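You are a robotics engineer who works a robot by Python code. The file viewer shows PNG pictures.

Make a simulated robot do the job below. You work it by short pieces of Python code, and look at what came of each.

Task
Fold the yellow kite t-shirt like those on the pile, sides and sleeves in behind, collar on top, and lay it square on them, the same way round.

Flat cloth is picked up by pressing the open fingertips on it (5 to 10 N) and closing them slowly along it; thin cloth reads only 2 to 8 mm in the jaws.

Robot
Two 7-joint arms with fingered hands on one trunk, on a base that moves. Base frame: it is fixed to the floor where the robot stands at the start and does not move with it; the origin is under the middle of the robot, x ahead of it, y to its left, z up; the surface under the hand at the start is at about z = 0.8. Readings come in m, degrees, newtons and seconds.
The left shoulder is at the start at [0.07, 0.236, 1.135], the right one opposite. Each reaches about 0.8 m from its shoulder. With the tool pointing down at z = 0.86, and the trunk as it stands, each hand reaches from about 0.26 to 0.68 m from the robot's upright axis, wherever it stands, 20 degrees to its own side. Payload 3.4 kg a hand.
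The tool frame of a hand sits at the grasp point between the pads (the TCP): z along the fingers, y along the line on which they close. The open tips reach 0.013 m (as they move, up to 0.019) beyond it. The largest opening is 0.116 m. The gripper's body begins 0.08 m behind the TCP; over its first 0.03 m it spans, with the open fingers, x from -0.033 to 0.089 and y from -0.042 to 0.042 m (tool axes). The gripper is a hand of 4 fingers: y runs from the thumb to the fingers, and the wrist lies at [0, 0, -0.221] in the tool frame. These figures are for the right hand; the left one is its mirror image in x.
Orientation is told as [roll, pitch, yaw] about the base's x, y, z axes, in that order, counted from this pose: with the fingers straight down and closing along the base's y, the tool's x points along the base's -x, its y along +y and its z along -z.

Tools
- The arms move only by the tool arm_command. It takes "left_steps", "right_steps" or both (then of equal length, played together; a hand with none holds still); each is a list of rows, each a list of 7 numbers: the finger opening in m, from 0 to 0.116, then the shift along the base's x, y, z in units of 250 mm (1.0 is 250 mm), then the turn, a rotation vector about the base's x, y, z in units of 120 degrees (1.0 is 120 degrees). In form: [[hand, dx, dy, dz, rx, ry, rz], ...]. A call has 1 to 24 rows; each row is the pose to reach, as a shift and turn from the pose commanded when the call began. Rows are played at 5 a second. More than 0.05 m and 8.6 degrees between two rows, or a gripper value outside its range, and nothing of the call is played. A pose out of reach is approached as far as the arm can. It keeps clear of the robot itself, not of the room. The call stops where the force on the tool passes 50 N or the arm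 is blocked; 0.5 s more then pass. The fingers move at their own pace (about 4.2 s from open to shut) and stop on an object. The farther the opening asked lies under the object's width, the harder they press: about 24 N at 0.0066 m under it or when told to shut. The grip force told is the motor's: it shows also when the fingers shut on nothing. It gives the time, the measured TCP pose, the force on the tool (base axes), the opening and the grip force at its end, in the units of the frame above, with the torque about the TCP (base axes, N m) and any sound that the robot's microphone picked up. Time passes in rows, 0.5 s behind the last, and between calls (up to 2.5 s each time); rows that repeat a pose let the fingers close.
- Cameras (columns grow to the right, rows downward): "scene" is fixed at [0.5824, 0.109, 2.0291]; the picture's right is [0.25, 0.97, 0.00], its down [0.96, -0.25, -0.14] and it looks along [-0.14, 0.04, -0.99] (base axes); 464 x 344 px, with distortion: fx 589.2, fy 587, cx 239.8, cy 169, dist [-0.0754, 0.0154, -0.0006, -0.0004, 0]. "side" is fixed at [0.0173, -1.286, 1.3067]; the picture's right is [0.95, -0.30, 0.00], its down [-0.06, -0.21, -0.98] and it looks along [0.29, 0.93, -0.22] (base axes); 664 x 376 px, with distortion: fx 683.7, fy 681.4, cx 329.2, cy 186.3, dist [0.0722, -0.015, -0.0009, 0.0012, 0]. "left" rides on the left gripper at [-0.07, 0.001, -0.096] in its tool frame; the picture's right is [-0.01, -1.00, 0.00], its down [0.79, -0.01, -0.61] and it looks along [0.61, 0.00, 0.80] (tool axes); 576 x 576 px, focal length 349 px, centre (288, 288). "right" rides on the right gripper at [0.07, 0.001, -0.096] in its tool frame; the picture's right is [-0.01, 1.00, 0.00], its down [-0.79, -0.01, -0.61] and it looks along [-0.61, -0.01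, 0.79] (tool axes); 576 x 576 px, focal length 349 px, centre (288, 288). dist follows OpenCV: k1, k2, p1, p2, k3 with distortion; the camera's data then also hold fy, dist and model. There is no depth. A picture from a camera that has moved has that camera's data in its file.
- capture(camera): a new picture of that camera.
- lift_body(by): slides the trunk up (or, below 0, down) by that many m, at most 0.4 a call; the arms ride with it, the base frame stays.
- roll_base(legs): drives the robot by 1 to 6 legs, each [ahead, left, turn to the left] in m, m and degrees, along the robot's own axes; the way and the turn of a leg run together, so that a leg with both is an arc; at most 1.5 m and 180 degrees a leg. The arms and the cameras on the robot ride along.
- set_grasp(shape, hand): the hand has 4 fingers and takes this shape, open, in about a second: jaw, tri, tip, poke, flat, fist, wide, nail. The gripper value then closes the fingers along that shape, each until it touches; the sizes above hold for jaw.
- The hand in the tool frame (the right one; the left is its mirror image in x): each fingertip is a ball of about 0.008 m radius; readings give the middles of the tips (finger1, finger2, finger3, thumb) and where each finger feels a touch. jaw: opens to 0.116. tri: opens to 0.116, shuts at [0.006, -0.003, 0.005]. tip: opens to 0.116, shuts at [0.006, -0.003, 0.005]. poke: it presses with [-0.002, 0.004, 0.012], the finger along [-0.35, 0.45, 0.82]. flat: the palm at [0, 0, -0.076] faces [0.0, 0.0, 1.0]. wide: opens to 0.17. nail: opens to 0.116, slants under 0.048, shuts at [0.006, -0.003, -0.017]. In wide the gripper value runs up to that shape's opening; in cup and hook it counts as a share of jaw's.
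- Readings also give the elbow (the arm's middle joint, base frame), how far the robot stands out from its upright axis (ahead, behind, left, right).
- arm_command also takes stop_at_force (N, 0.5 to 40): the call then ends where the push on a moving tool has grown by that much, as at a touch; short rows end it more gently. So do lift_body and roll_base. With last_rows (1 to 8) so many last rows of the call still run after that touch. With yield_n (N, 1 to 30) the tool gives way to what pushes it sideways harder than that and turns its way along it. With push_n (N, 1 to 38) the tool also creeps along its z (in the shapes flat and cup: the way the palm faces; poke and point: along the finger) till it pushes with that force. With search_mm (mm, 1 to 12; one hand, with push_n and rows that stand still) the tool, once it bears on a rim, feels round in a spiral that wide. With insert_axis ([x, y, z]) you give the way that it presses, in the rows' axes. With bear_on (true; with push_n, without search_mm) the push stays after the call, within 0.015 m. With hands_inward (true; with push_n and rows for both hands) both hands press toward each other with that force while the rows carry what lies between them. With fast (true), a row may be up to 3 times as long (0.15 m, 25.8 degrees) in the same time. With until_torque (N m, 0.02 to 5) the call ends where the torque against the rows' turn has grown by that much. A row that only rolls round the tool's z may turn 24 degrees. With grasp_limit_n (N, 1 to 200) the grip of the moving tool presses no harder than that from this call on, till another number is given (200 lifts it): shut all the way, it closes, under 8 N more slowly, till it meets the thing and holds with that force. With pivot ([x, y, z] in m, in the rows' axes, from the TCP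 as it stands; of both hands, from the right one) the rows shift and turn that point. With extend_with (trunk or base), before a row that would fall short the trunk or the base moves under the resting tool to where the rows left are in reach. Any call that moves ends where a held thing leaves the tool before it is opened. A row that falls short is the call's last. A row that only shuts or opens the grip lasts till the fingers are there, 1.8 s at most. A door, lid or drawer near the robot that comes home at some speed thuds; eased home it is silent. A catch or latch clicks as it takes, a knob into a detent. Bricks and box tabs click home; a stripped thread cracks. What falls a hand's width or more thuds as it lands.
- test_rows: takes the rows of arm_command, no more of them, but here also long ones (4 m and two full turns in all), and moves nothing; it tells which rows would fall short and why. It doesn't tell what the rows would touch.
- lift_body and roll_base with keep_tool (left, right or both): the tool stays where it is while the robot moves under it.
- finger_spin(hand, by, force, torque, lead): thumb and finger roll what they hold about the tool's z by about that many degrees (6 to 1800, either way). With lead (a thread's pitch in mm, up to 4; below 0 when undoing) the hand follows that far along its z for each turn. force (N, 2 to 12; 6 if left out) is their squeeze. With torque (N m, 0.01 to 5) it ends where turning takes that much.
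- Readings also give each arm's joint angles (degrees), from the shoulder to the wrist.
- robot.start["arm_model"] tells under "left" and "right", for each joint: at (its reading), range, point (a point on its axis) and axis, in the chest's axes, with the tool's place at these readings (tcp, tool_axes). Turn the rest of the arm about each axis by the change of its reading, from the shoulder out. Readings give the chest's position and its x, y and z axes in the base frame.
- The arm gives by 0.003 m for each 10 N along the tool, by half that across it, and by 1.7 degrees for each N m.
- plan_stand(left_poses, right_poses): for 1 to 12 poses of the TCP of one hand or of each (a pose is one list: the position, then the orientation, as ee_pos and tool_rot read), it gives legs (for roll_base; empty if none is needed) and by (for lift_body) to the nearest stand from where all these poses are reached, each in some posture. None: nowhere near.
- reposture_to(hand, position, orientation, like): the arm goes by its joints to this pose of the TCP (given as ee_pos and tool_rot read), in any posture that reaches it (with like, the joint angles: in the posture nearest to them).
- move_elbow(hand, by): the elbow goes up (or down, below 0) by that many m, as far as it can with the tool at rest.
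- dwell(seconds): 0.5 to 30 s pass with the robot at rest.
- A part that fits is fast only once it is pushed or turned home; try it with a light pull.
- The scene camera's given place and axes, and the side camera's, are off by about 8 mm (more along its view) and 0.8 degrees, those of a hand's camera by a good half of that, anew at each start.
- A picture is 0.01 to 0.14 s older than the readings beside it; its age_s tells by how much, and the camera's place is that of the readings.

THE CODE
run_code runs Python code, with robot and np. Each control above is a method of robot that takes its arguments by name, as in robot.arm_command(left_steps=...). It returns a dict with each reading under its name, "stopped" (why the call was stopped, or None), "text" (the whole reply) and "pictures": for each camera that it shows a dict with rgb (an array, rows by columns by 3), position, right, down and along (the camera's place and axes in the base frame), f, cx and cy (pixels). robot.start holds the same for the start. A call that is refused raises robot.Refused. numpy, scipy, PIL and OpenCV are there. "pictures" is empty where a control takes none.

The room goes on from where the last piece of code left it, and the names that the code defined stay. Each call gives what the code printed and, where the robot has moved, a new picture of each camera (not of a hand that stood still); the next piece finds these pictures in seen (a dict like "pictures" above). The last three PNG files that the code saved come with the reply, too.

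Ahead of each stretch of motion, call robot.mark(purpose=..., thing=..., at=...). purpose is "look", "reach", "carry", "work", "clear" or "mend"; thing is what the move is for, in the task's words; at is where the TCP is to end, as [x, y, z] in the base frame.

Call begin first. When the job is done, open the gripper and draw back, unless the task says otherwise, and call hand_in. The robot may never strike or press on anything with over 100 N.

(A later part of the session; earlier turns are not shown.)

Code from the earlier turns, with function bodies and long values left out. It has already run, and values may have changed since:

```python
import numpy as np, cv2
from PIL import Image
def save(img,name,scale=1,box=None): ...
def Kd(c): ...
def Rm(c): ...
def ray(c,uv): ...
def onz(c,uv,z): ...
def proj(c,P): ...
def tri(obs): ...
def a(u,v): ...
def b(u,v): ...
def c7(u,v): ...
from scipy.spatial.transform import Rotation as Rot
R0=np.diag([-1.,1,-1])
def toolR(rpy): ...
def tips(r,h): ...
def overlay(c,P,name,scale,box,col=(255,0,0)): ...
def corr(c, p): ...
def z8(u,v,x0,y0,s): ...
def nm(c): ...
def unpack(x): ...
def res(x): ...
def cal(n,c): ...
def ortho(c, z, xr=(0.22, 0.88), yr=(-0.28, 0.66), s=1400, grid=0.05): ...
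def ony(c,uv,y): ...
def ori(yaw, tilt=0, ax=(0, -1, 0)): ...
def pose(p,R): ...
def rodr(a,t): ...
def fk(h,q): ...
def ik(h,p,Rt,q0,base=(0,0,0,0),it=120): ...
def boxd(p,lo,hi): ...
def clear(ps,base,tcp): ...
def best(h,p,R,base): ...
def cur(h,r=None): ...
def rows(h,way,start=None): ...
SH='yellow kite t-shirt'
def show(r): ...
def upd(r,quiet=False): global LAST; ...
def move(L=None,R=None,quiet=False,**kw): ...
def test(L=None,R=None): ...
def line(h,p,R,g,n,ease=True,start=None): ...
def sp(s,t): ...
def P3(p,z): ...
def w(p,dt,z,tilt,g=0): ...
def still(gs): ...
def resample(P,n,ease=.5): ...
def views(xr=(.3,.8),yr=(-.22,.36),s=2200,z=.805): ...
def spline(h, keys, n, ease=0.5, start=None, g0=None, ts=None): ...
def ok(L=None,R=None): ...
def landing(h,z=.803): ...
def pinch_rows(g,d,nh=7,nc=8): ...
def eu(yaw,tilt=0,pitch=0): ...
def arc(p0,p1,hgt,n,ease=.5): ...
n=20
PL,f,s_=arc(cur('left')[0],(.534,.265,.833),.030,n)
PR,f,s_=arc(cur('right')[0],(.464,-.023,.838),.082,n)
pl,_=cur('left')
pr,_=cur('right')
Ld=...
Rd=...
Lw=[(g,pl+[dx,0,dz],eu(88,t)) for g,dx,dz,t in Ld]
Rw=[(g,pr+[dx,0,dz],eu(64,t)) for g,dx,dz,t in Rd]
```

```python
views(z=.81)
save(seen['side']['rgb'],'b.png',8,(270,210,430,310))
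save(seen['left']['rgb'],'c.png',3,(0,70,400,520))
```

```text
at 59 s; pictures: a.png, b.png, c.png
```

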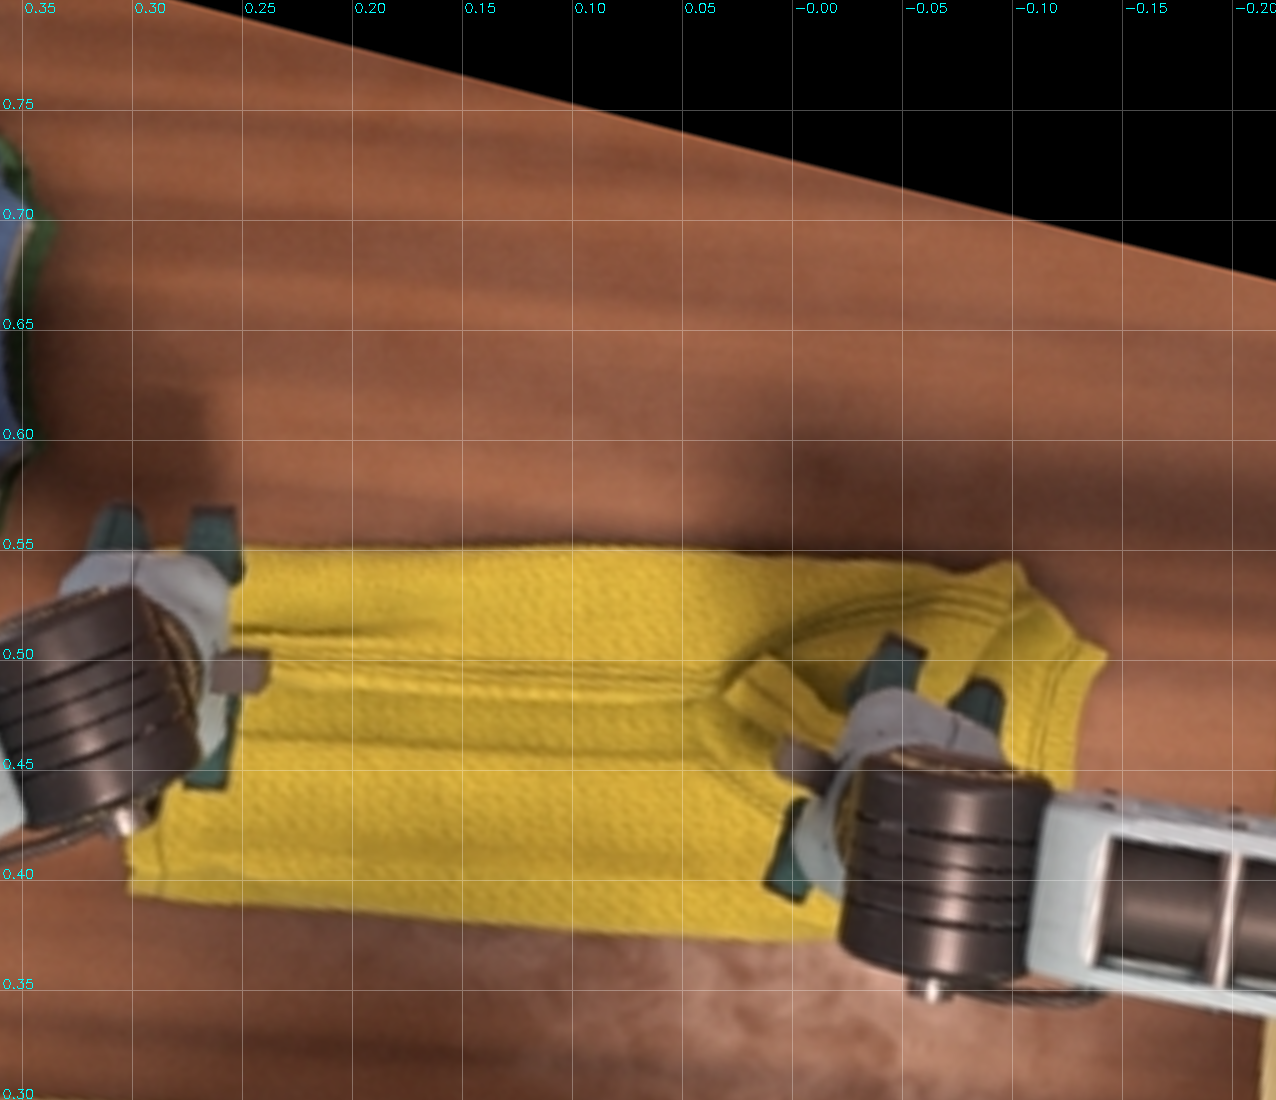

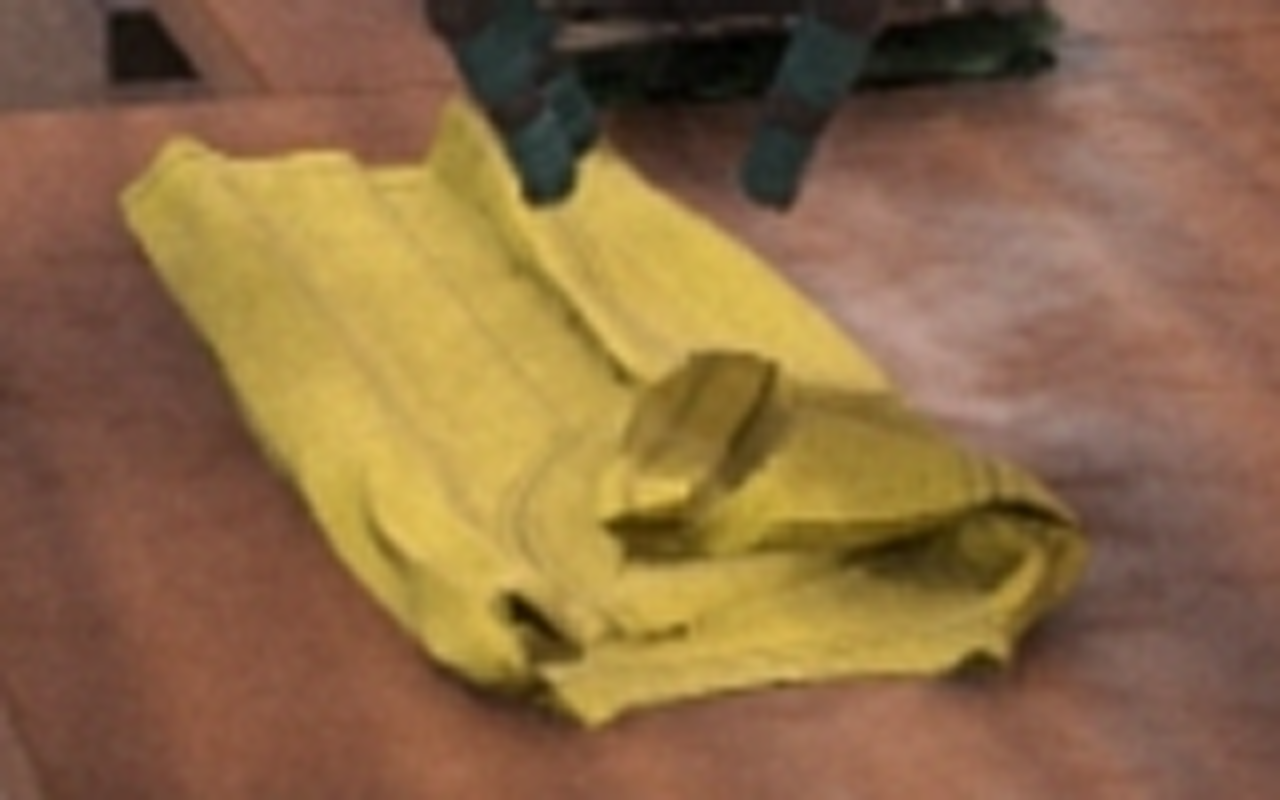

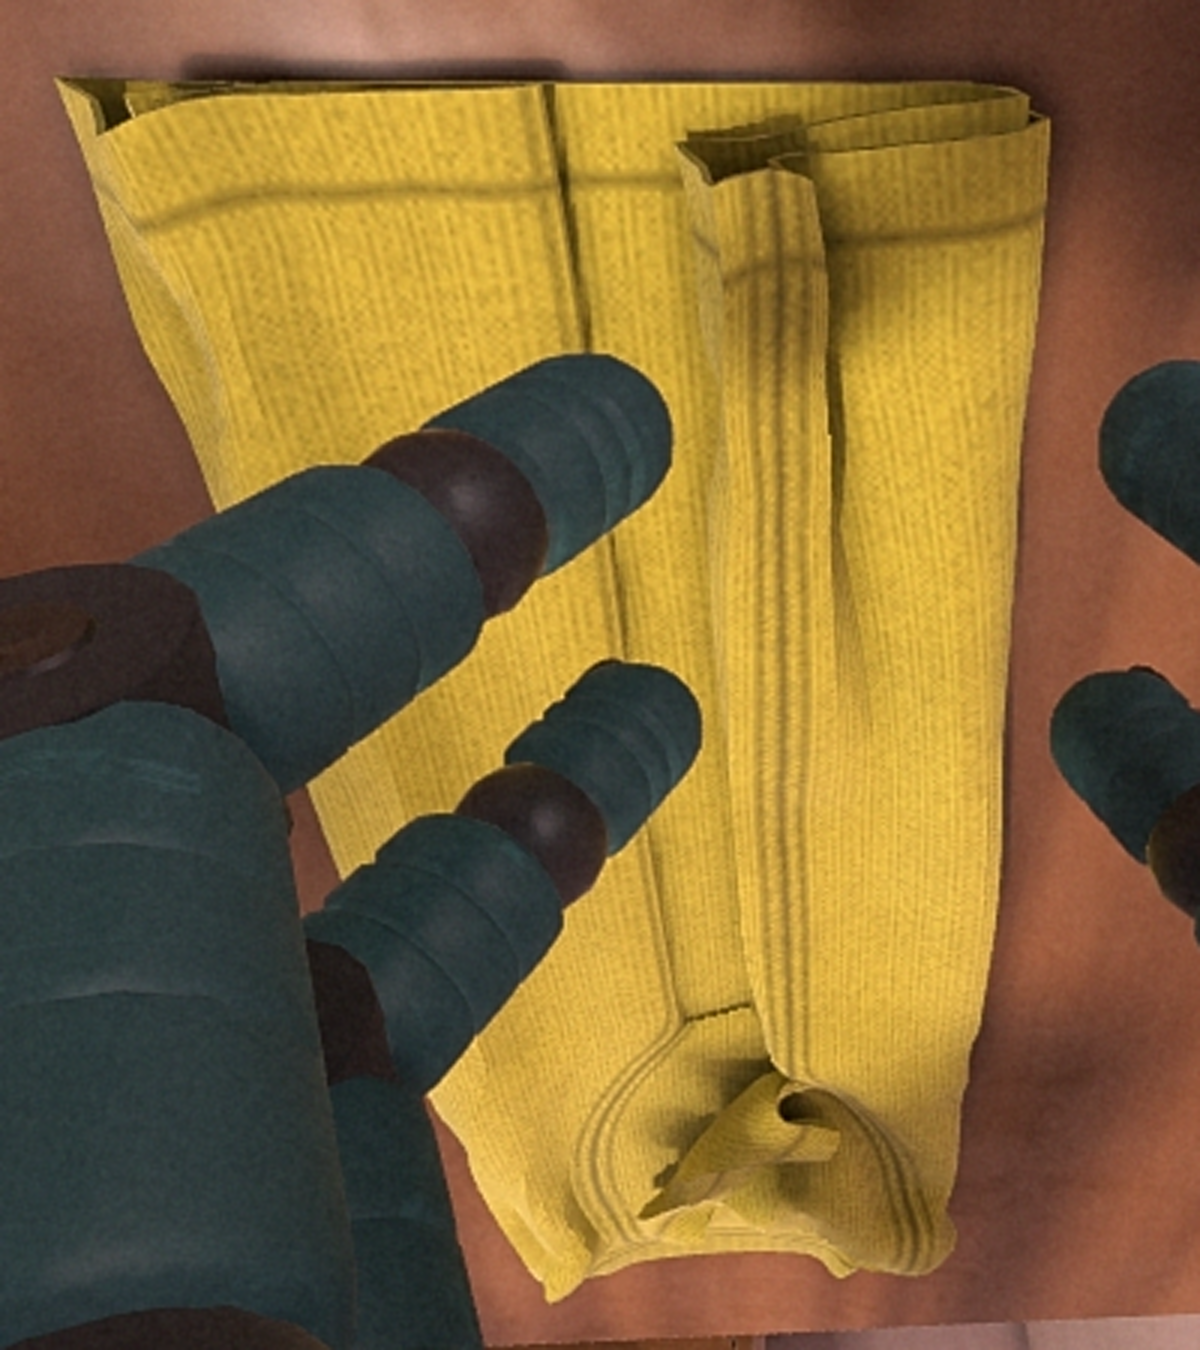

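```python
def C(n): return cal(n,seen[n])
cl,cr,cs,cc=C('left'),C('right'),C('side'),C('scene')
def sco(x,y,z=.81): return tuple(proj(cc,[x,y,z])[0])
print('cuff top corner',tri([(cr,(317,95)),(cs,(345.6,275.6)),(cl,(213,477))]))
print('cuff low corner',tri([(cr,(249,273)),(cc,sco(.503,.012)),(cl,(279,447)),(cs,(367,255))]))
print('cuff low apex',tri([(cr,(290,292)),(cc,sco(.488,.031)),(cl,(260,428))]))
print('hem tail top',tri([(cl,(259,126)),(cs,(326.5,222.5)),(cr,(390,471))]))
print('hem far roll',tri([(cl,(350,109)),(cr,(347,465))]))
print('shoulder roll',tri([(cr,(67,123)),(cc,sco(.544,-.10)),(cs,(405,277))]))
save(seen['right']['rgb'],'a.png',3,(40,30,440,330))
```

```text
cuff top corner (array([ 0.4313, -0.0558,  0.8204]), [array([ 1.8, -7.3]), array([-0.5, -1.8]), array([ 2.6, -3.3])])
cuff low corner (array([0.5046, 0.0132, 0.8317]), [array([ 5. , -2.8]), array([-0.3,  0.2]), array([ 2.7, -0.3]), array([ 0.2, -0.7])])
cuff low apex (array([0.4895, 0.0359, 0.8287]), [array([ 3.4, -6.1]), array([ 1.7, -0.4]), array([3.6, 3.7])])
hem tail top (array([0.5036, 0.2909, 0.8277]), [array([-5. , -2.6]), array([ 1.4, -1. ]), array([ 0.6, -2.9])])
hem far roll (array([0.5499, 0.2924, 0.8149]), [array([1.4, 0.3]), array([ 0.6, -0.2])])
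shoulder roll (array([ 0.5456, -0.098 ,  0.8185]), [array([ 6.1, -5.1]), array([0.4, 0.6]), array([ 0.9, -1.2])])
at 59 s; pictures: a.png
```

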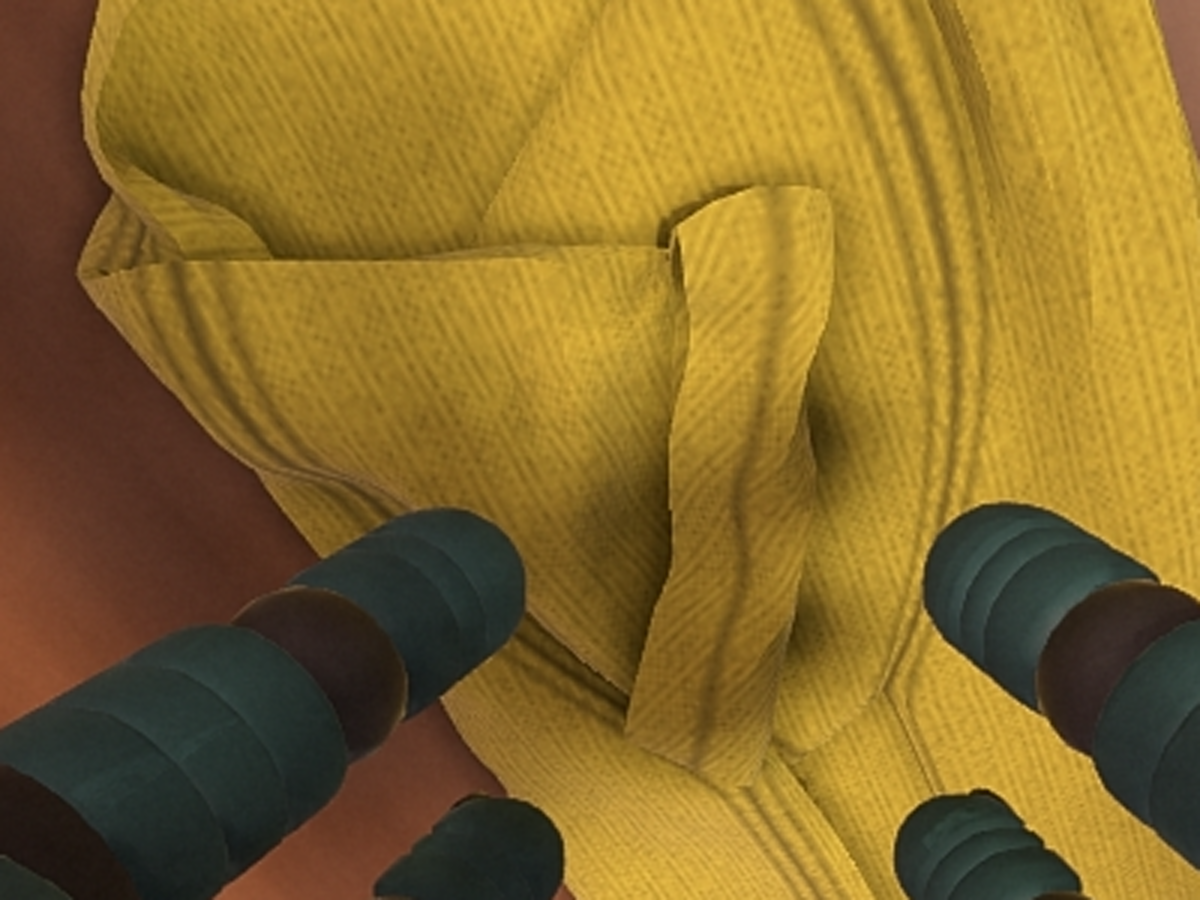

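```python
def attip(p,R,g,side=-1):
    # TCP such that the middle of the fingertips on that side lies at p
    return np.array(p)-(R.as_matrix()@R0)@np.array([0,side*(g/2+.0085),.005])
RL=eu(88,-15);RR=eu(60,-15);g=.04
def kk(p,R): return (g,attip(p,R,g),R)
L1=spline('left',[kk((.540,.262,.86),eu(88,-10)),kk((.533,.262,.822),RL)],7,ease=.3)
R1=spline('right',[kk((.510,-.042,.865),eu(61,-10)),kk((.506,-.040,.826),RR)],7,ease=.3)
L2=spline('left',[kk((.515,.263,.819),RL),kk((.49,.263,.818),RL),kk((.468,.264,.817),RL)],9,ease=.3,start=L1[-1][1:])
R2=spline('right',[kk((.485,-.028,.822),RR),kk((.455,-.011,.820),RR),kk((.428,.005,.820),RR)],9,ease=.3,start=R1[-1][1:])
L3=spline('left',[kk((.465,.264,.835),RL),kk((.475,.264,.90),eu(80,-5))],6,ease=.3,start=L2[-1][1:])
R3=spline('right',[kk((.426,.008,.84),RR),kk((.44,.03,.90),eu(52,-5))],6,ease=.3,start=R2[-1][1:])
Lw=L1+L2+L3;Rw=R1+R2+R3
print(L2[-1][1],R2[-1][1])
if ok(Lw,Rw):
    robot.mark(purpose='mend',thing='turned-up cuff and side edge of the '+SH,at=list(map(float,R2[-1][1])))
    r=move(Lw,Rw)
```

```text
[0.4418 0.2649 0.8292] [0.4053 0.0181 0.8322]
t 63.9 stopped None base [0.1027, 0.1022, 0.1] trunk [0.104, 0.099, 1.2152]
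  left [0.4474, 0.2695, 0.9075] [5.3, -0.2, 80.1] F [0.0, -0.3, 0.1] w 0.0401 gf 0.0 q [  94.   53. -112.  126.  -94.   76.   63.]
  right [0.4174, 0.0475, 0.9077] [4.9, -0.1, 51.9] F [-0.1, 0.5, 0.0] w 0.0384 gf 0.1 q [  85.   33. -102.  124.  -98.   76.  130.]
at 64 s; pictures: scene, right, left, side
```

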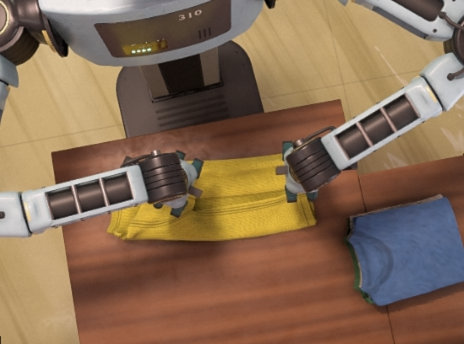

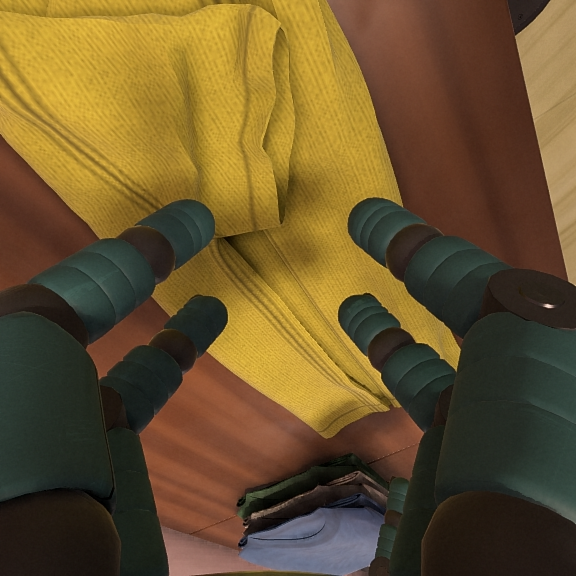

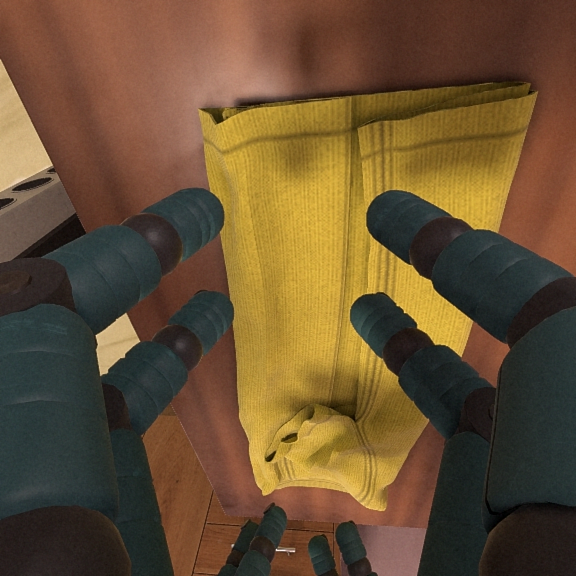

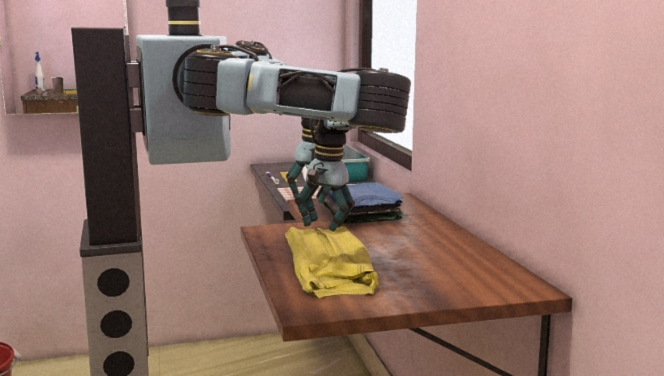

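```python
views((.25,.65),(-.22,.36),z=.81)
save(seen['side']['rgb'],'b.png',8,(260,210,420,310))
save(seen['left']['rgb'],'c.png',5,(210,360,440,530))
```

```text
at 64 s; pictures: a.png, b.png, c.png
```

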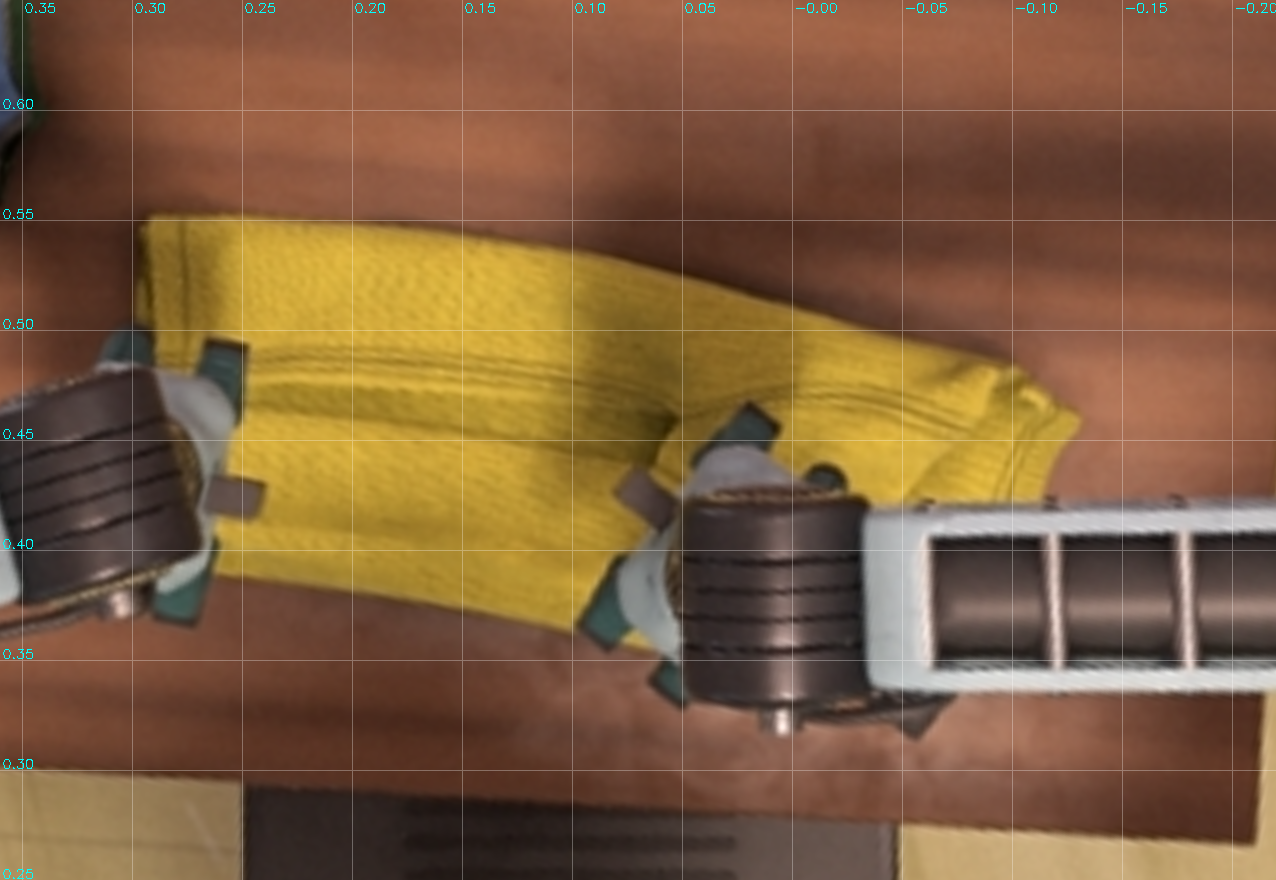

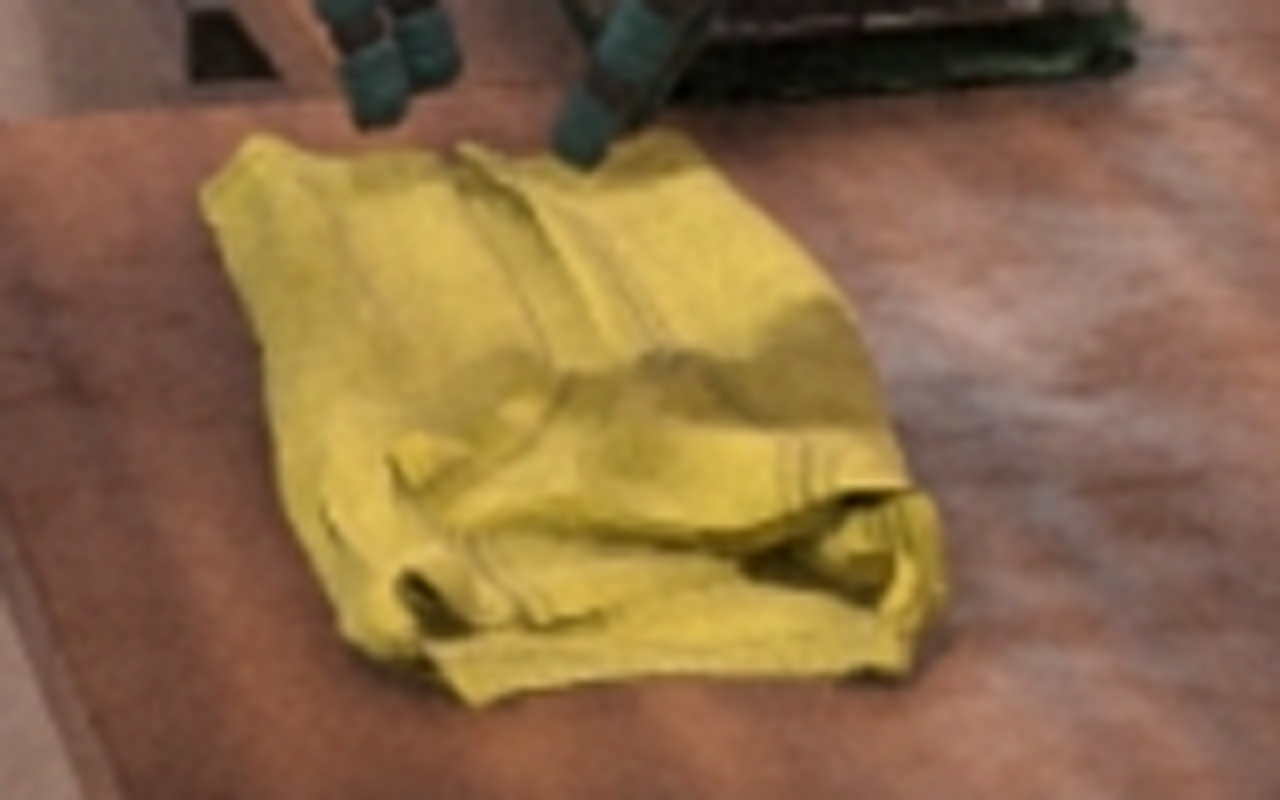

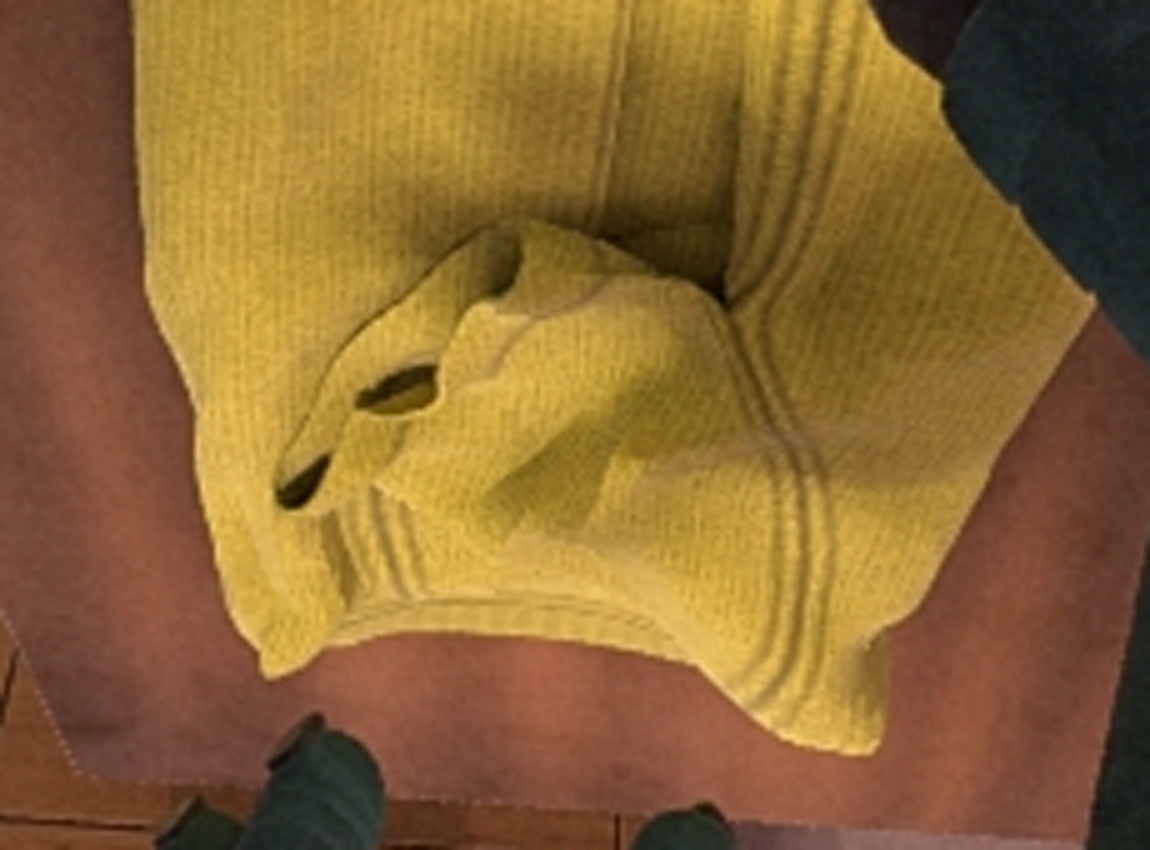

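```python
cl,cr,cs,cc=C('left'),C('right'),C('side'),C('scene')
Image.fromarray(ortho(cr,.81,(.27,.6),(-.18,.34),2400)).save('a.png')
Image.fromarray(ortho(cl,.81,(.27,.6),(-.18,.34),2400)).save('b.png')
Image.fromarray(ortho(cs,.81,(.27,.6),(-.18,.34),2400)).save('c.png')
```

```text
at 64 s; pictures: a.png, b.png, c.png
```

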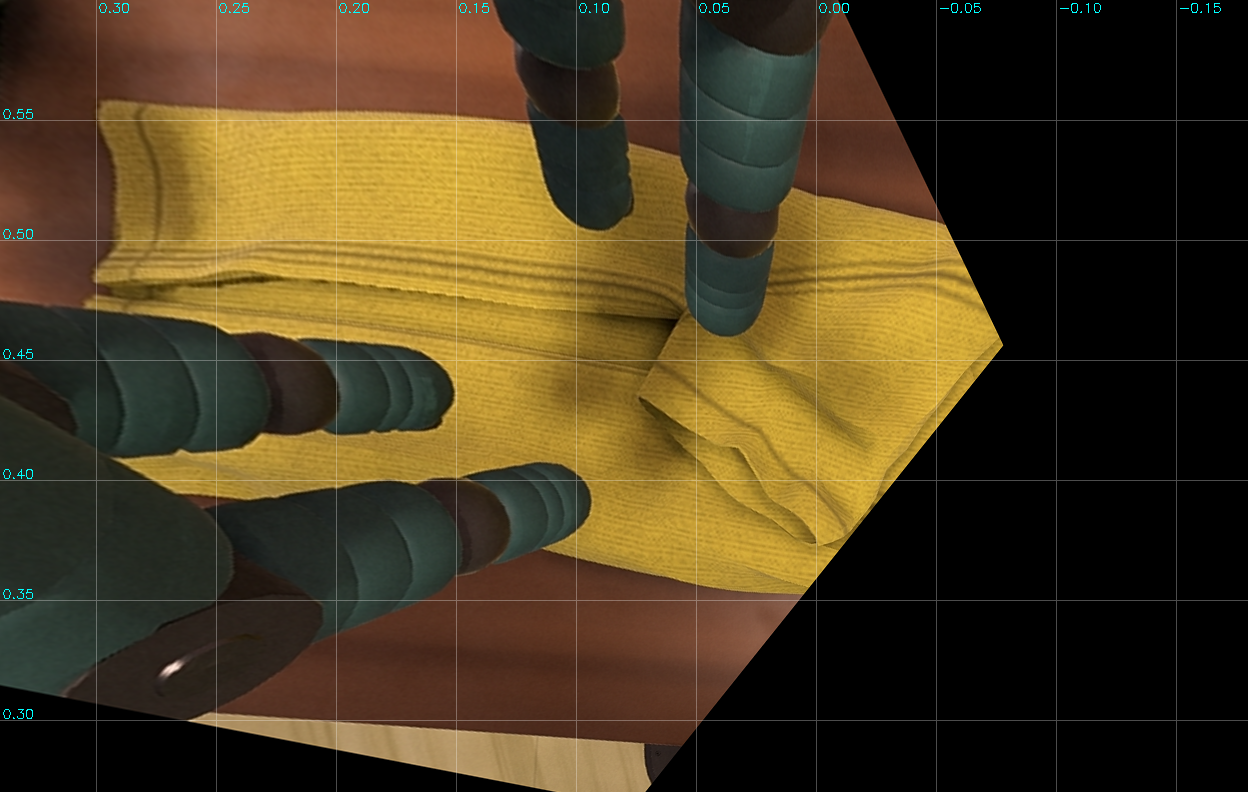

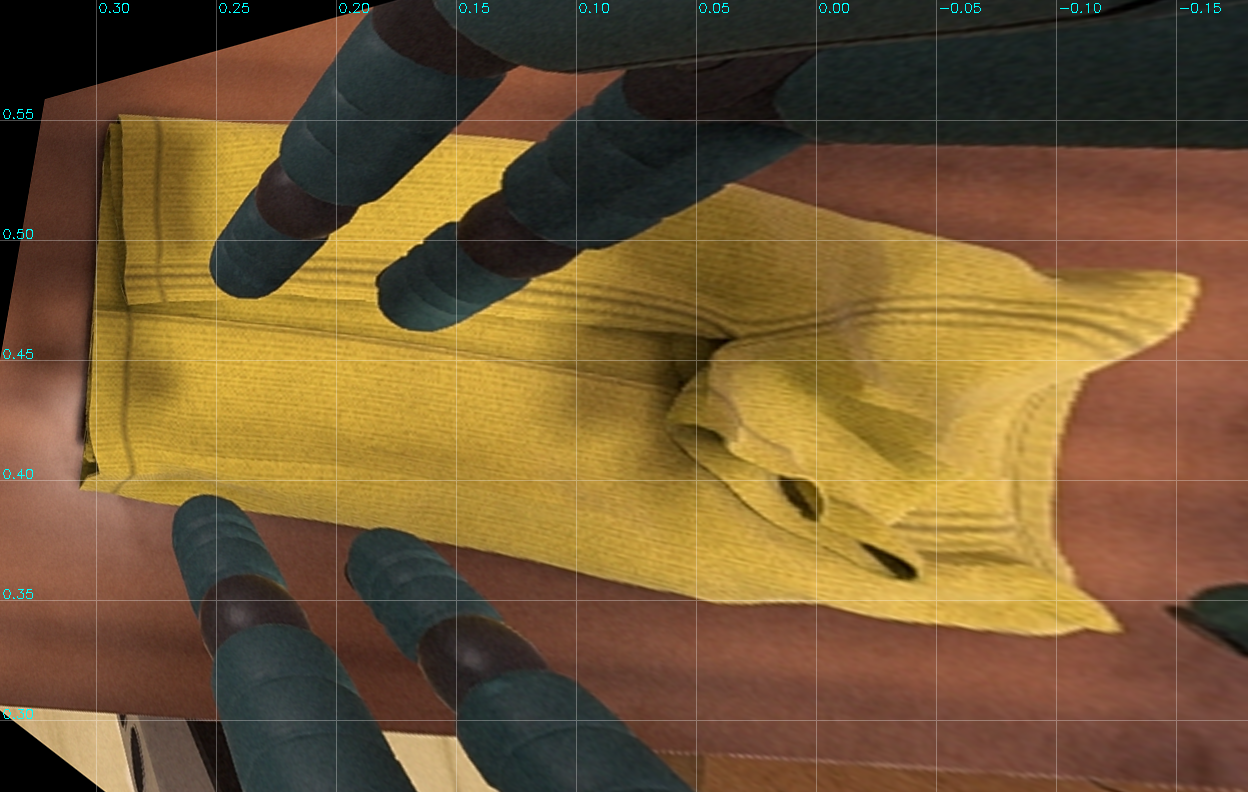

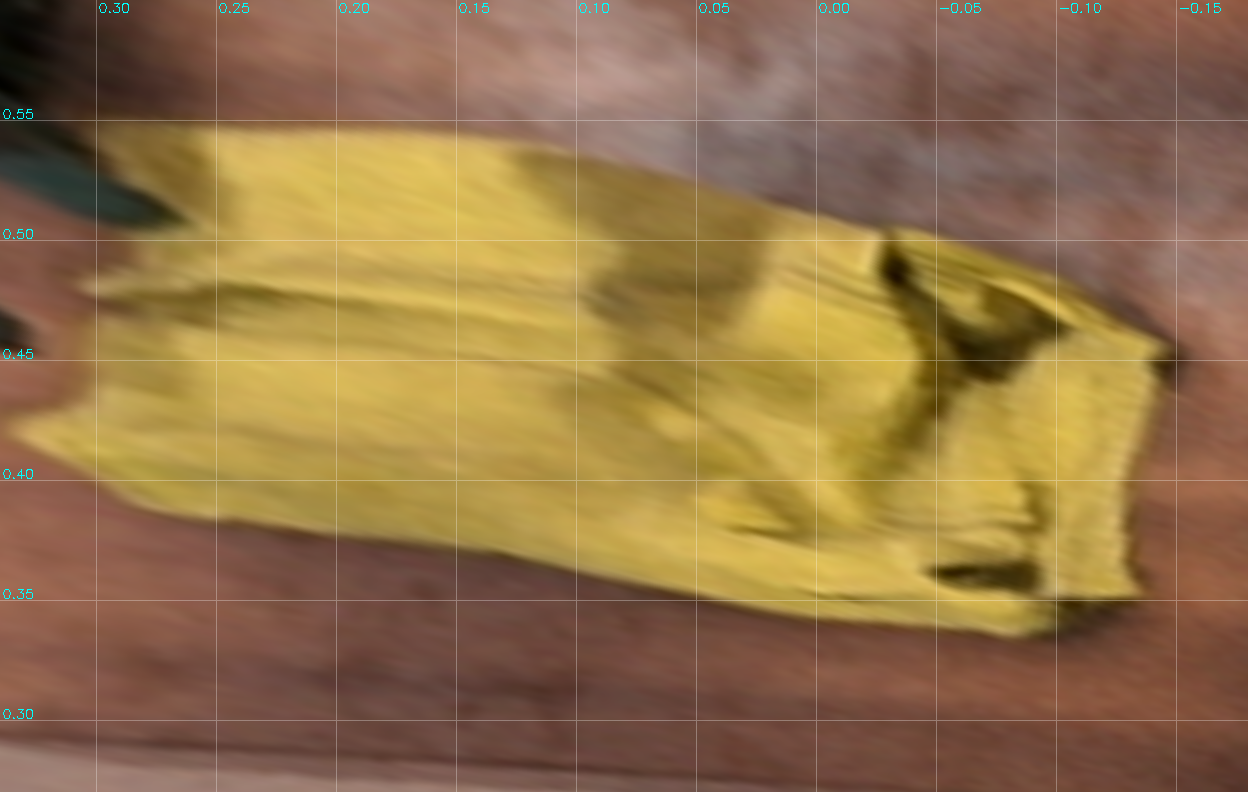

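```python
c0=np.array([.416,-.054])
Rw=spline('right',[(.084,(.416,-.02,.895),eu(68)),(.084,(*c0,.86),eu(77)),(.084,(*c0,.832),eu(77))],11,g0=.084)
Lw=spline('left',[(.05,(.44,.36,.95),eu(50)),(.05,(.43,.48,.98),eu(10))],11,ease=.3)
if ok(Lw,Rw):
    robot.mark(purpose='mend',thing='shoulder folds of the '+SH,at=[.416,-.054,.82])
    r=move(Lw,Rw)
```

```text
t 67.4 stopped None base [0.1026, 0.1022, 0.1] trunk [0.103, 0.0994, 1.2139]
  left [0.4302, 0.4794, 0.9797] [-0.5, 0.0, 9.9] F [0.0, -0.1, 0.2] w 0.0496 gf 0.1 q [ 107.  101. -108.  130.  -93.   91.  -50.]
  right [0.4165, -0.0544, 0.8318] [0.0, 0.0, 76.9] F [1.1, 0.3, -0.3] w 0.0843 gf 0.2 q [  82.   50. -116.  128. -115.   69.   98.]
at 67 s; pictures: scene, right, left, side
```

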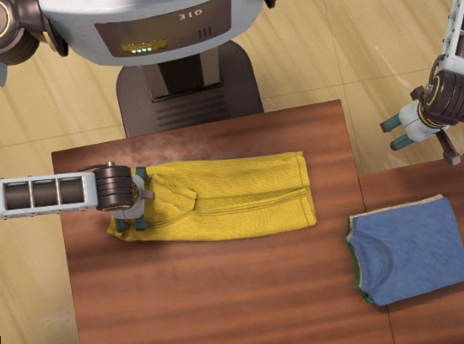

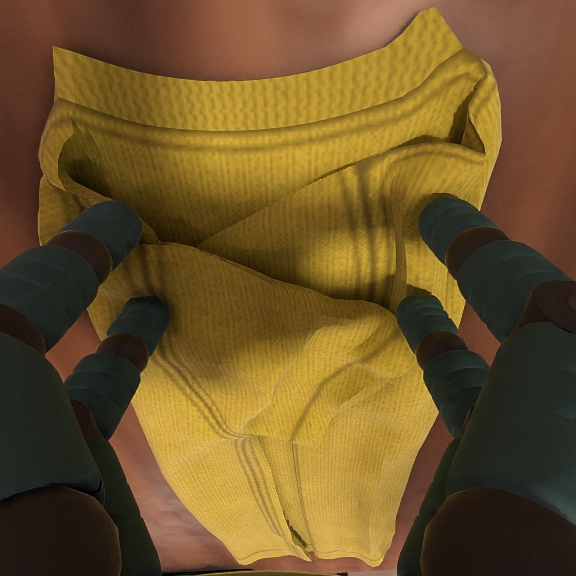

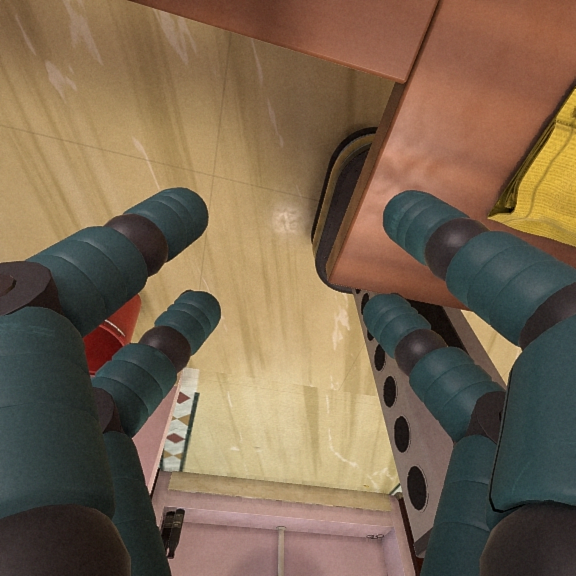

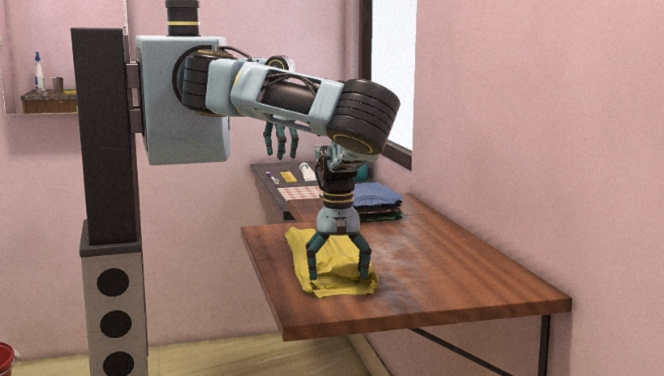

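```python
d=-.008/.25
st=[[.084,0,0,d/2,0,0,0]]+[[.084,0,0,d,0,0,0]]*4+[[float(g),0,0,d,0,0,0] for g in np.linspace(.09,.116,6)]+[[.116,0,0,d,0,0,0]]
robot.mark(purpose='mend',thing='shoulder folds of the '+SH,at=[.416,-.054,.818])
r=upd(robot.arm_command(right_steps=st,push_n=3.5))
```

```text
t 71.4 stopped None base [0.1026, 0.1022, 0.1] trunk [0.1027, 0.0994, 1.2139]
  left [0.4301, 0.4794, 0.9798] [-0.5, 0.0, 9.9] F [0.3, -0.3, 0.3] w 0.0496 gf 0.1 q [ 107.  101. -108.  130.  -93.   91.  -50.]
  right [0.4162, -0.0538, 0.8165] [0.0, 0.0, 76.8] F [0.1, 0.0, 2.1] w 0.1159 gf 0.0 q [  80.   49. -117.  126. -117.   67.   98.]
at 71 s; pictures: scene, right, side
```

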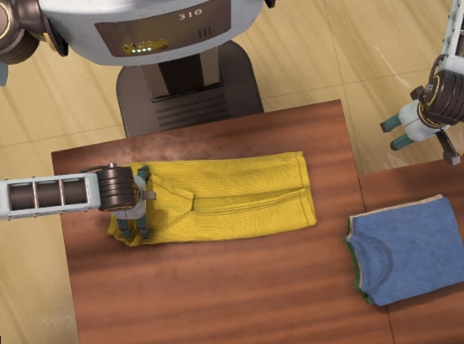

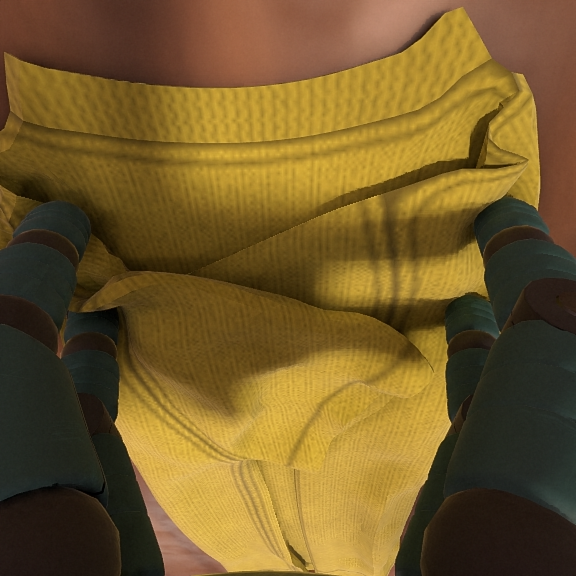

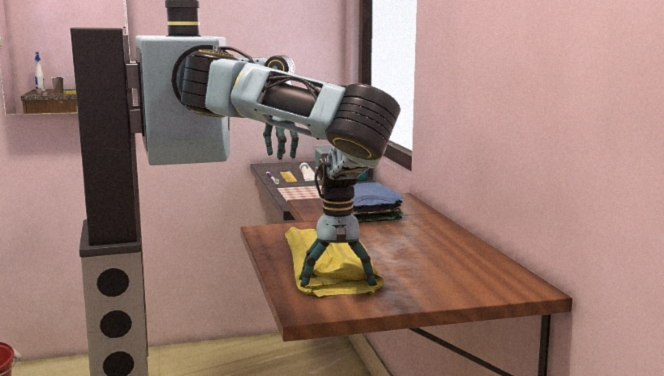

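```python
p,_=cur('right')
up=[(.116,p+[0,0,dz],eu(76.8)) for dz in(.006,.018,.034)]
Rw=up+spline('right',[(.10,(.42,-.03,.885),eu(88)),(.06,(.445,.11,.905),eu(132)),(.042,(.470,.245,.875),eu(171)),(.042,(.473,.2645,.838),eu(176))],19,ease=.3,start=up[-1][1:],g0=.116)
if ok(None,Rw):
    robot.mark(purpose='reach',thing='hem of the '+SH,at=[.473,.2645,.82])
    r=move(None,Rw)
```

```text
t 76.9 stopped None base [0.1026, 0.1023, 0.1] trunk [0.1034, 0.1012, 1.2147]
  left [0.4303, 0.4797, 0.9796] [-0.5, 0.0, 9.9] F [-0.2, -0.6, 0.2] w 0.0496 gf 0.0 q [ 107.  101. -108.  131.  -93.   91.  -50.]
  right [0.4735, 0.2645, 0.8374] [0.1, 0.2, 176.1] F [0.6, 0.3, -0.1] w 0.0422 gf 0.1 q [  77.  -19. -107.   62.  -96.   73.   -2.]
at 77 s; pictures: scene, right, side
```

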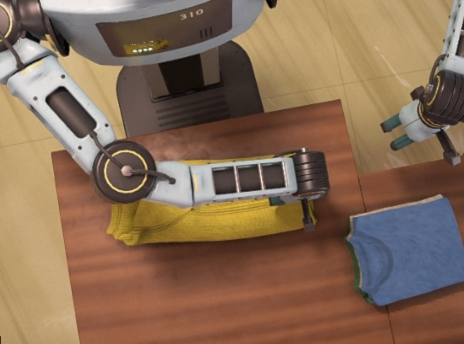

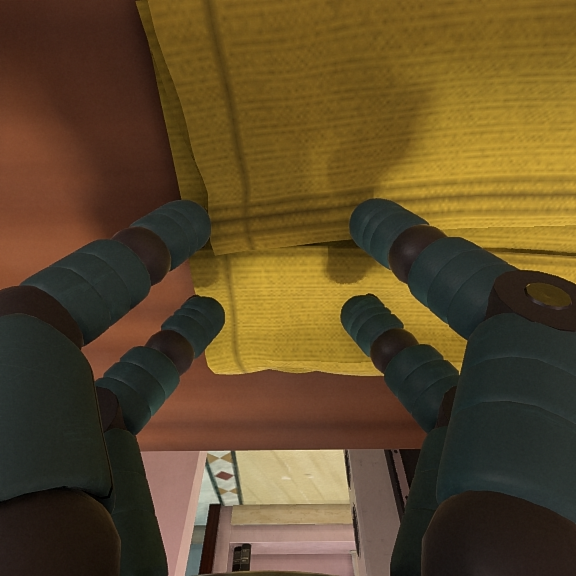

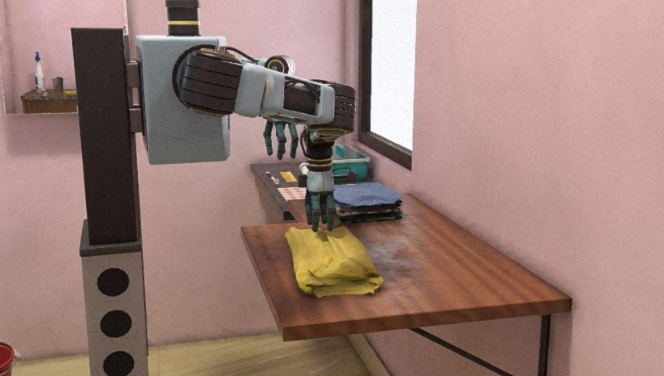

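```python
views((.25,.65),(-.22,.36),z=.81)
save(seen['side']['rgb'],'b.png',8,(260,210,420,310))
Image.fromarray(landing('right',.806)).save('c.png')
```

```text
at 77 s; pictures: a.png, b.png, c.png
```

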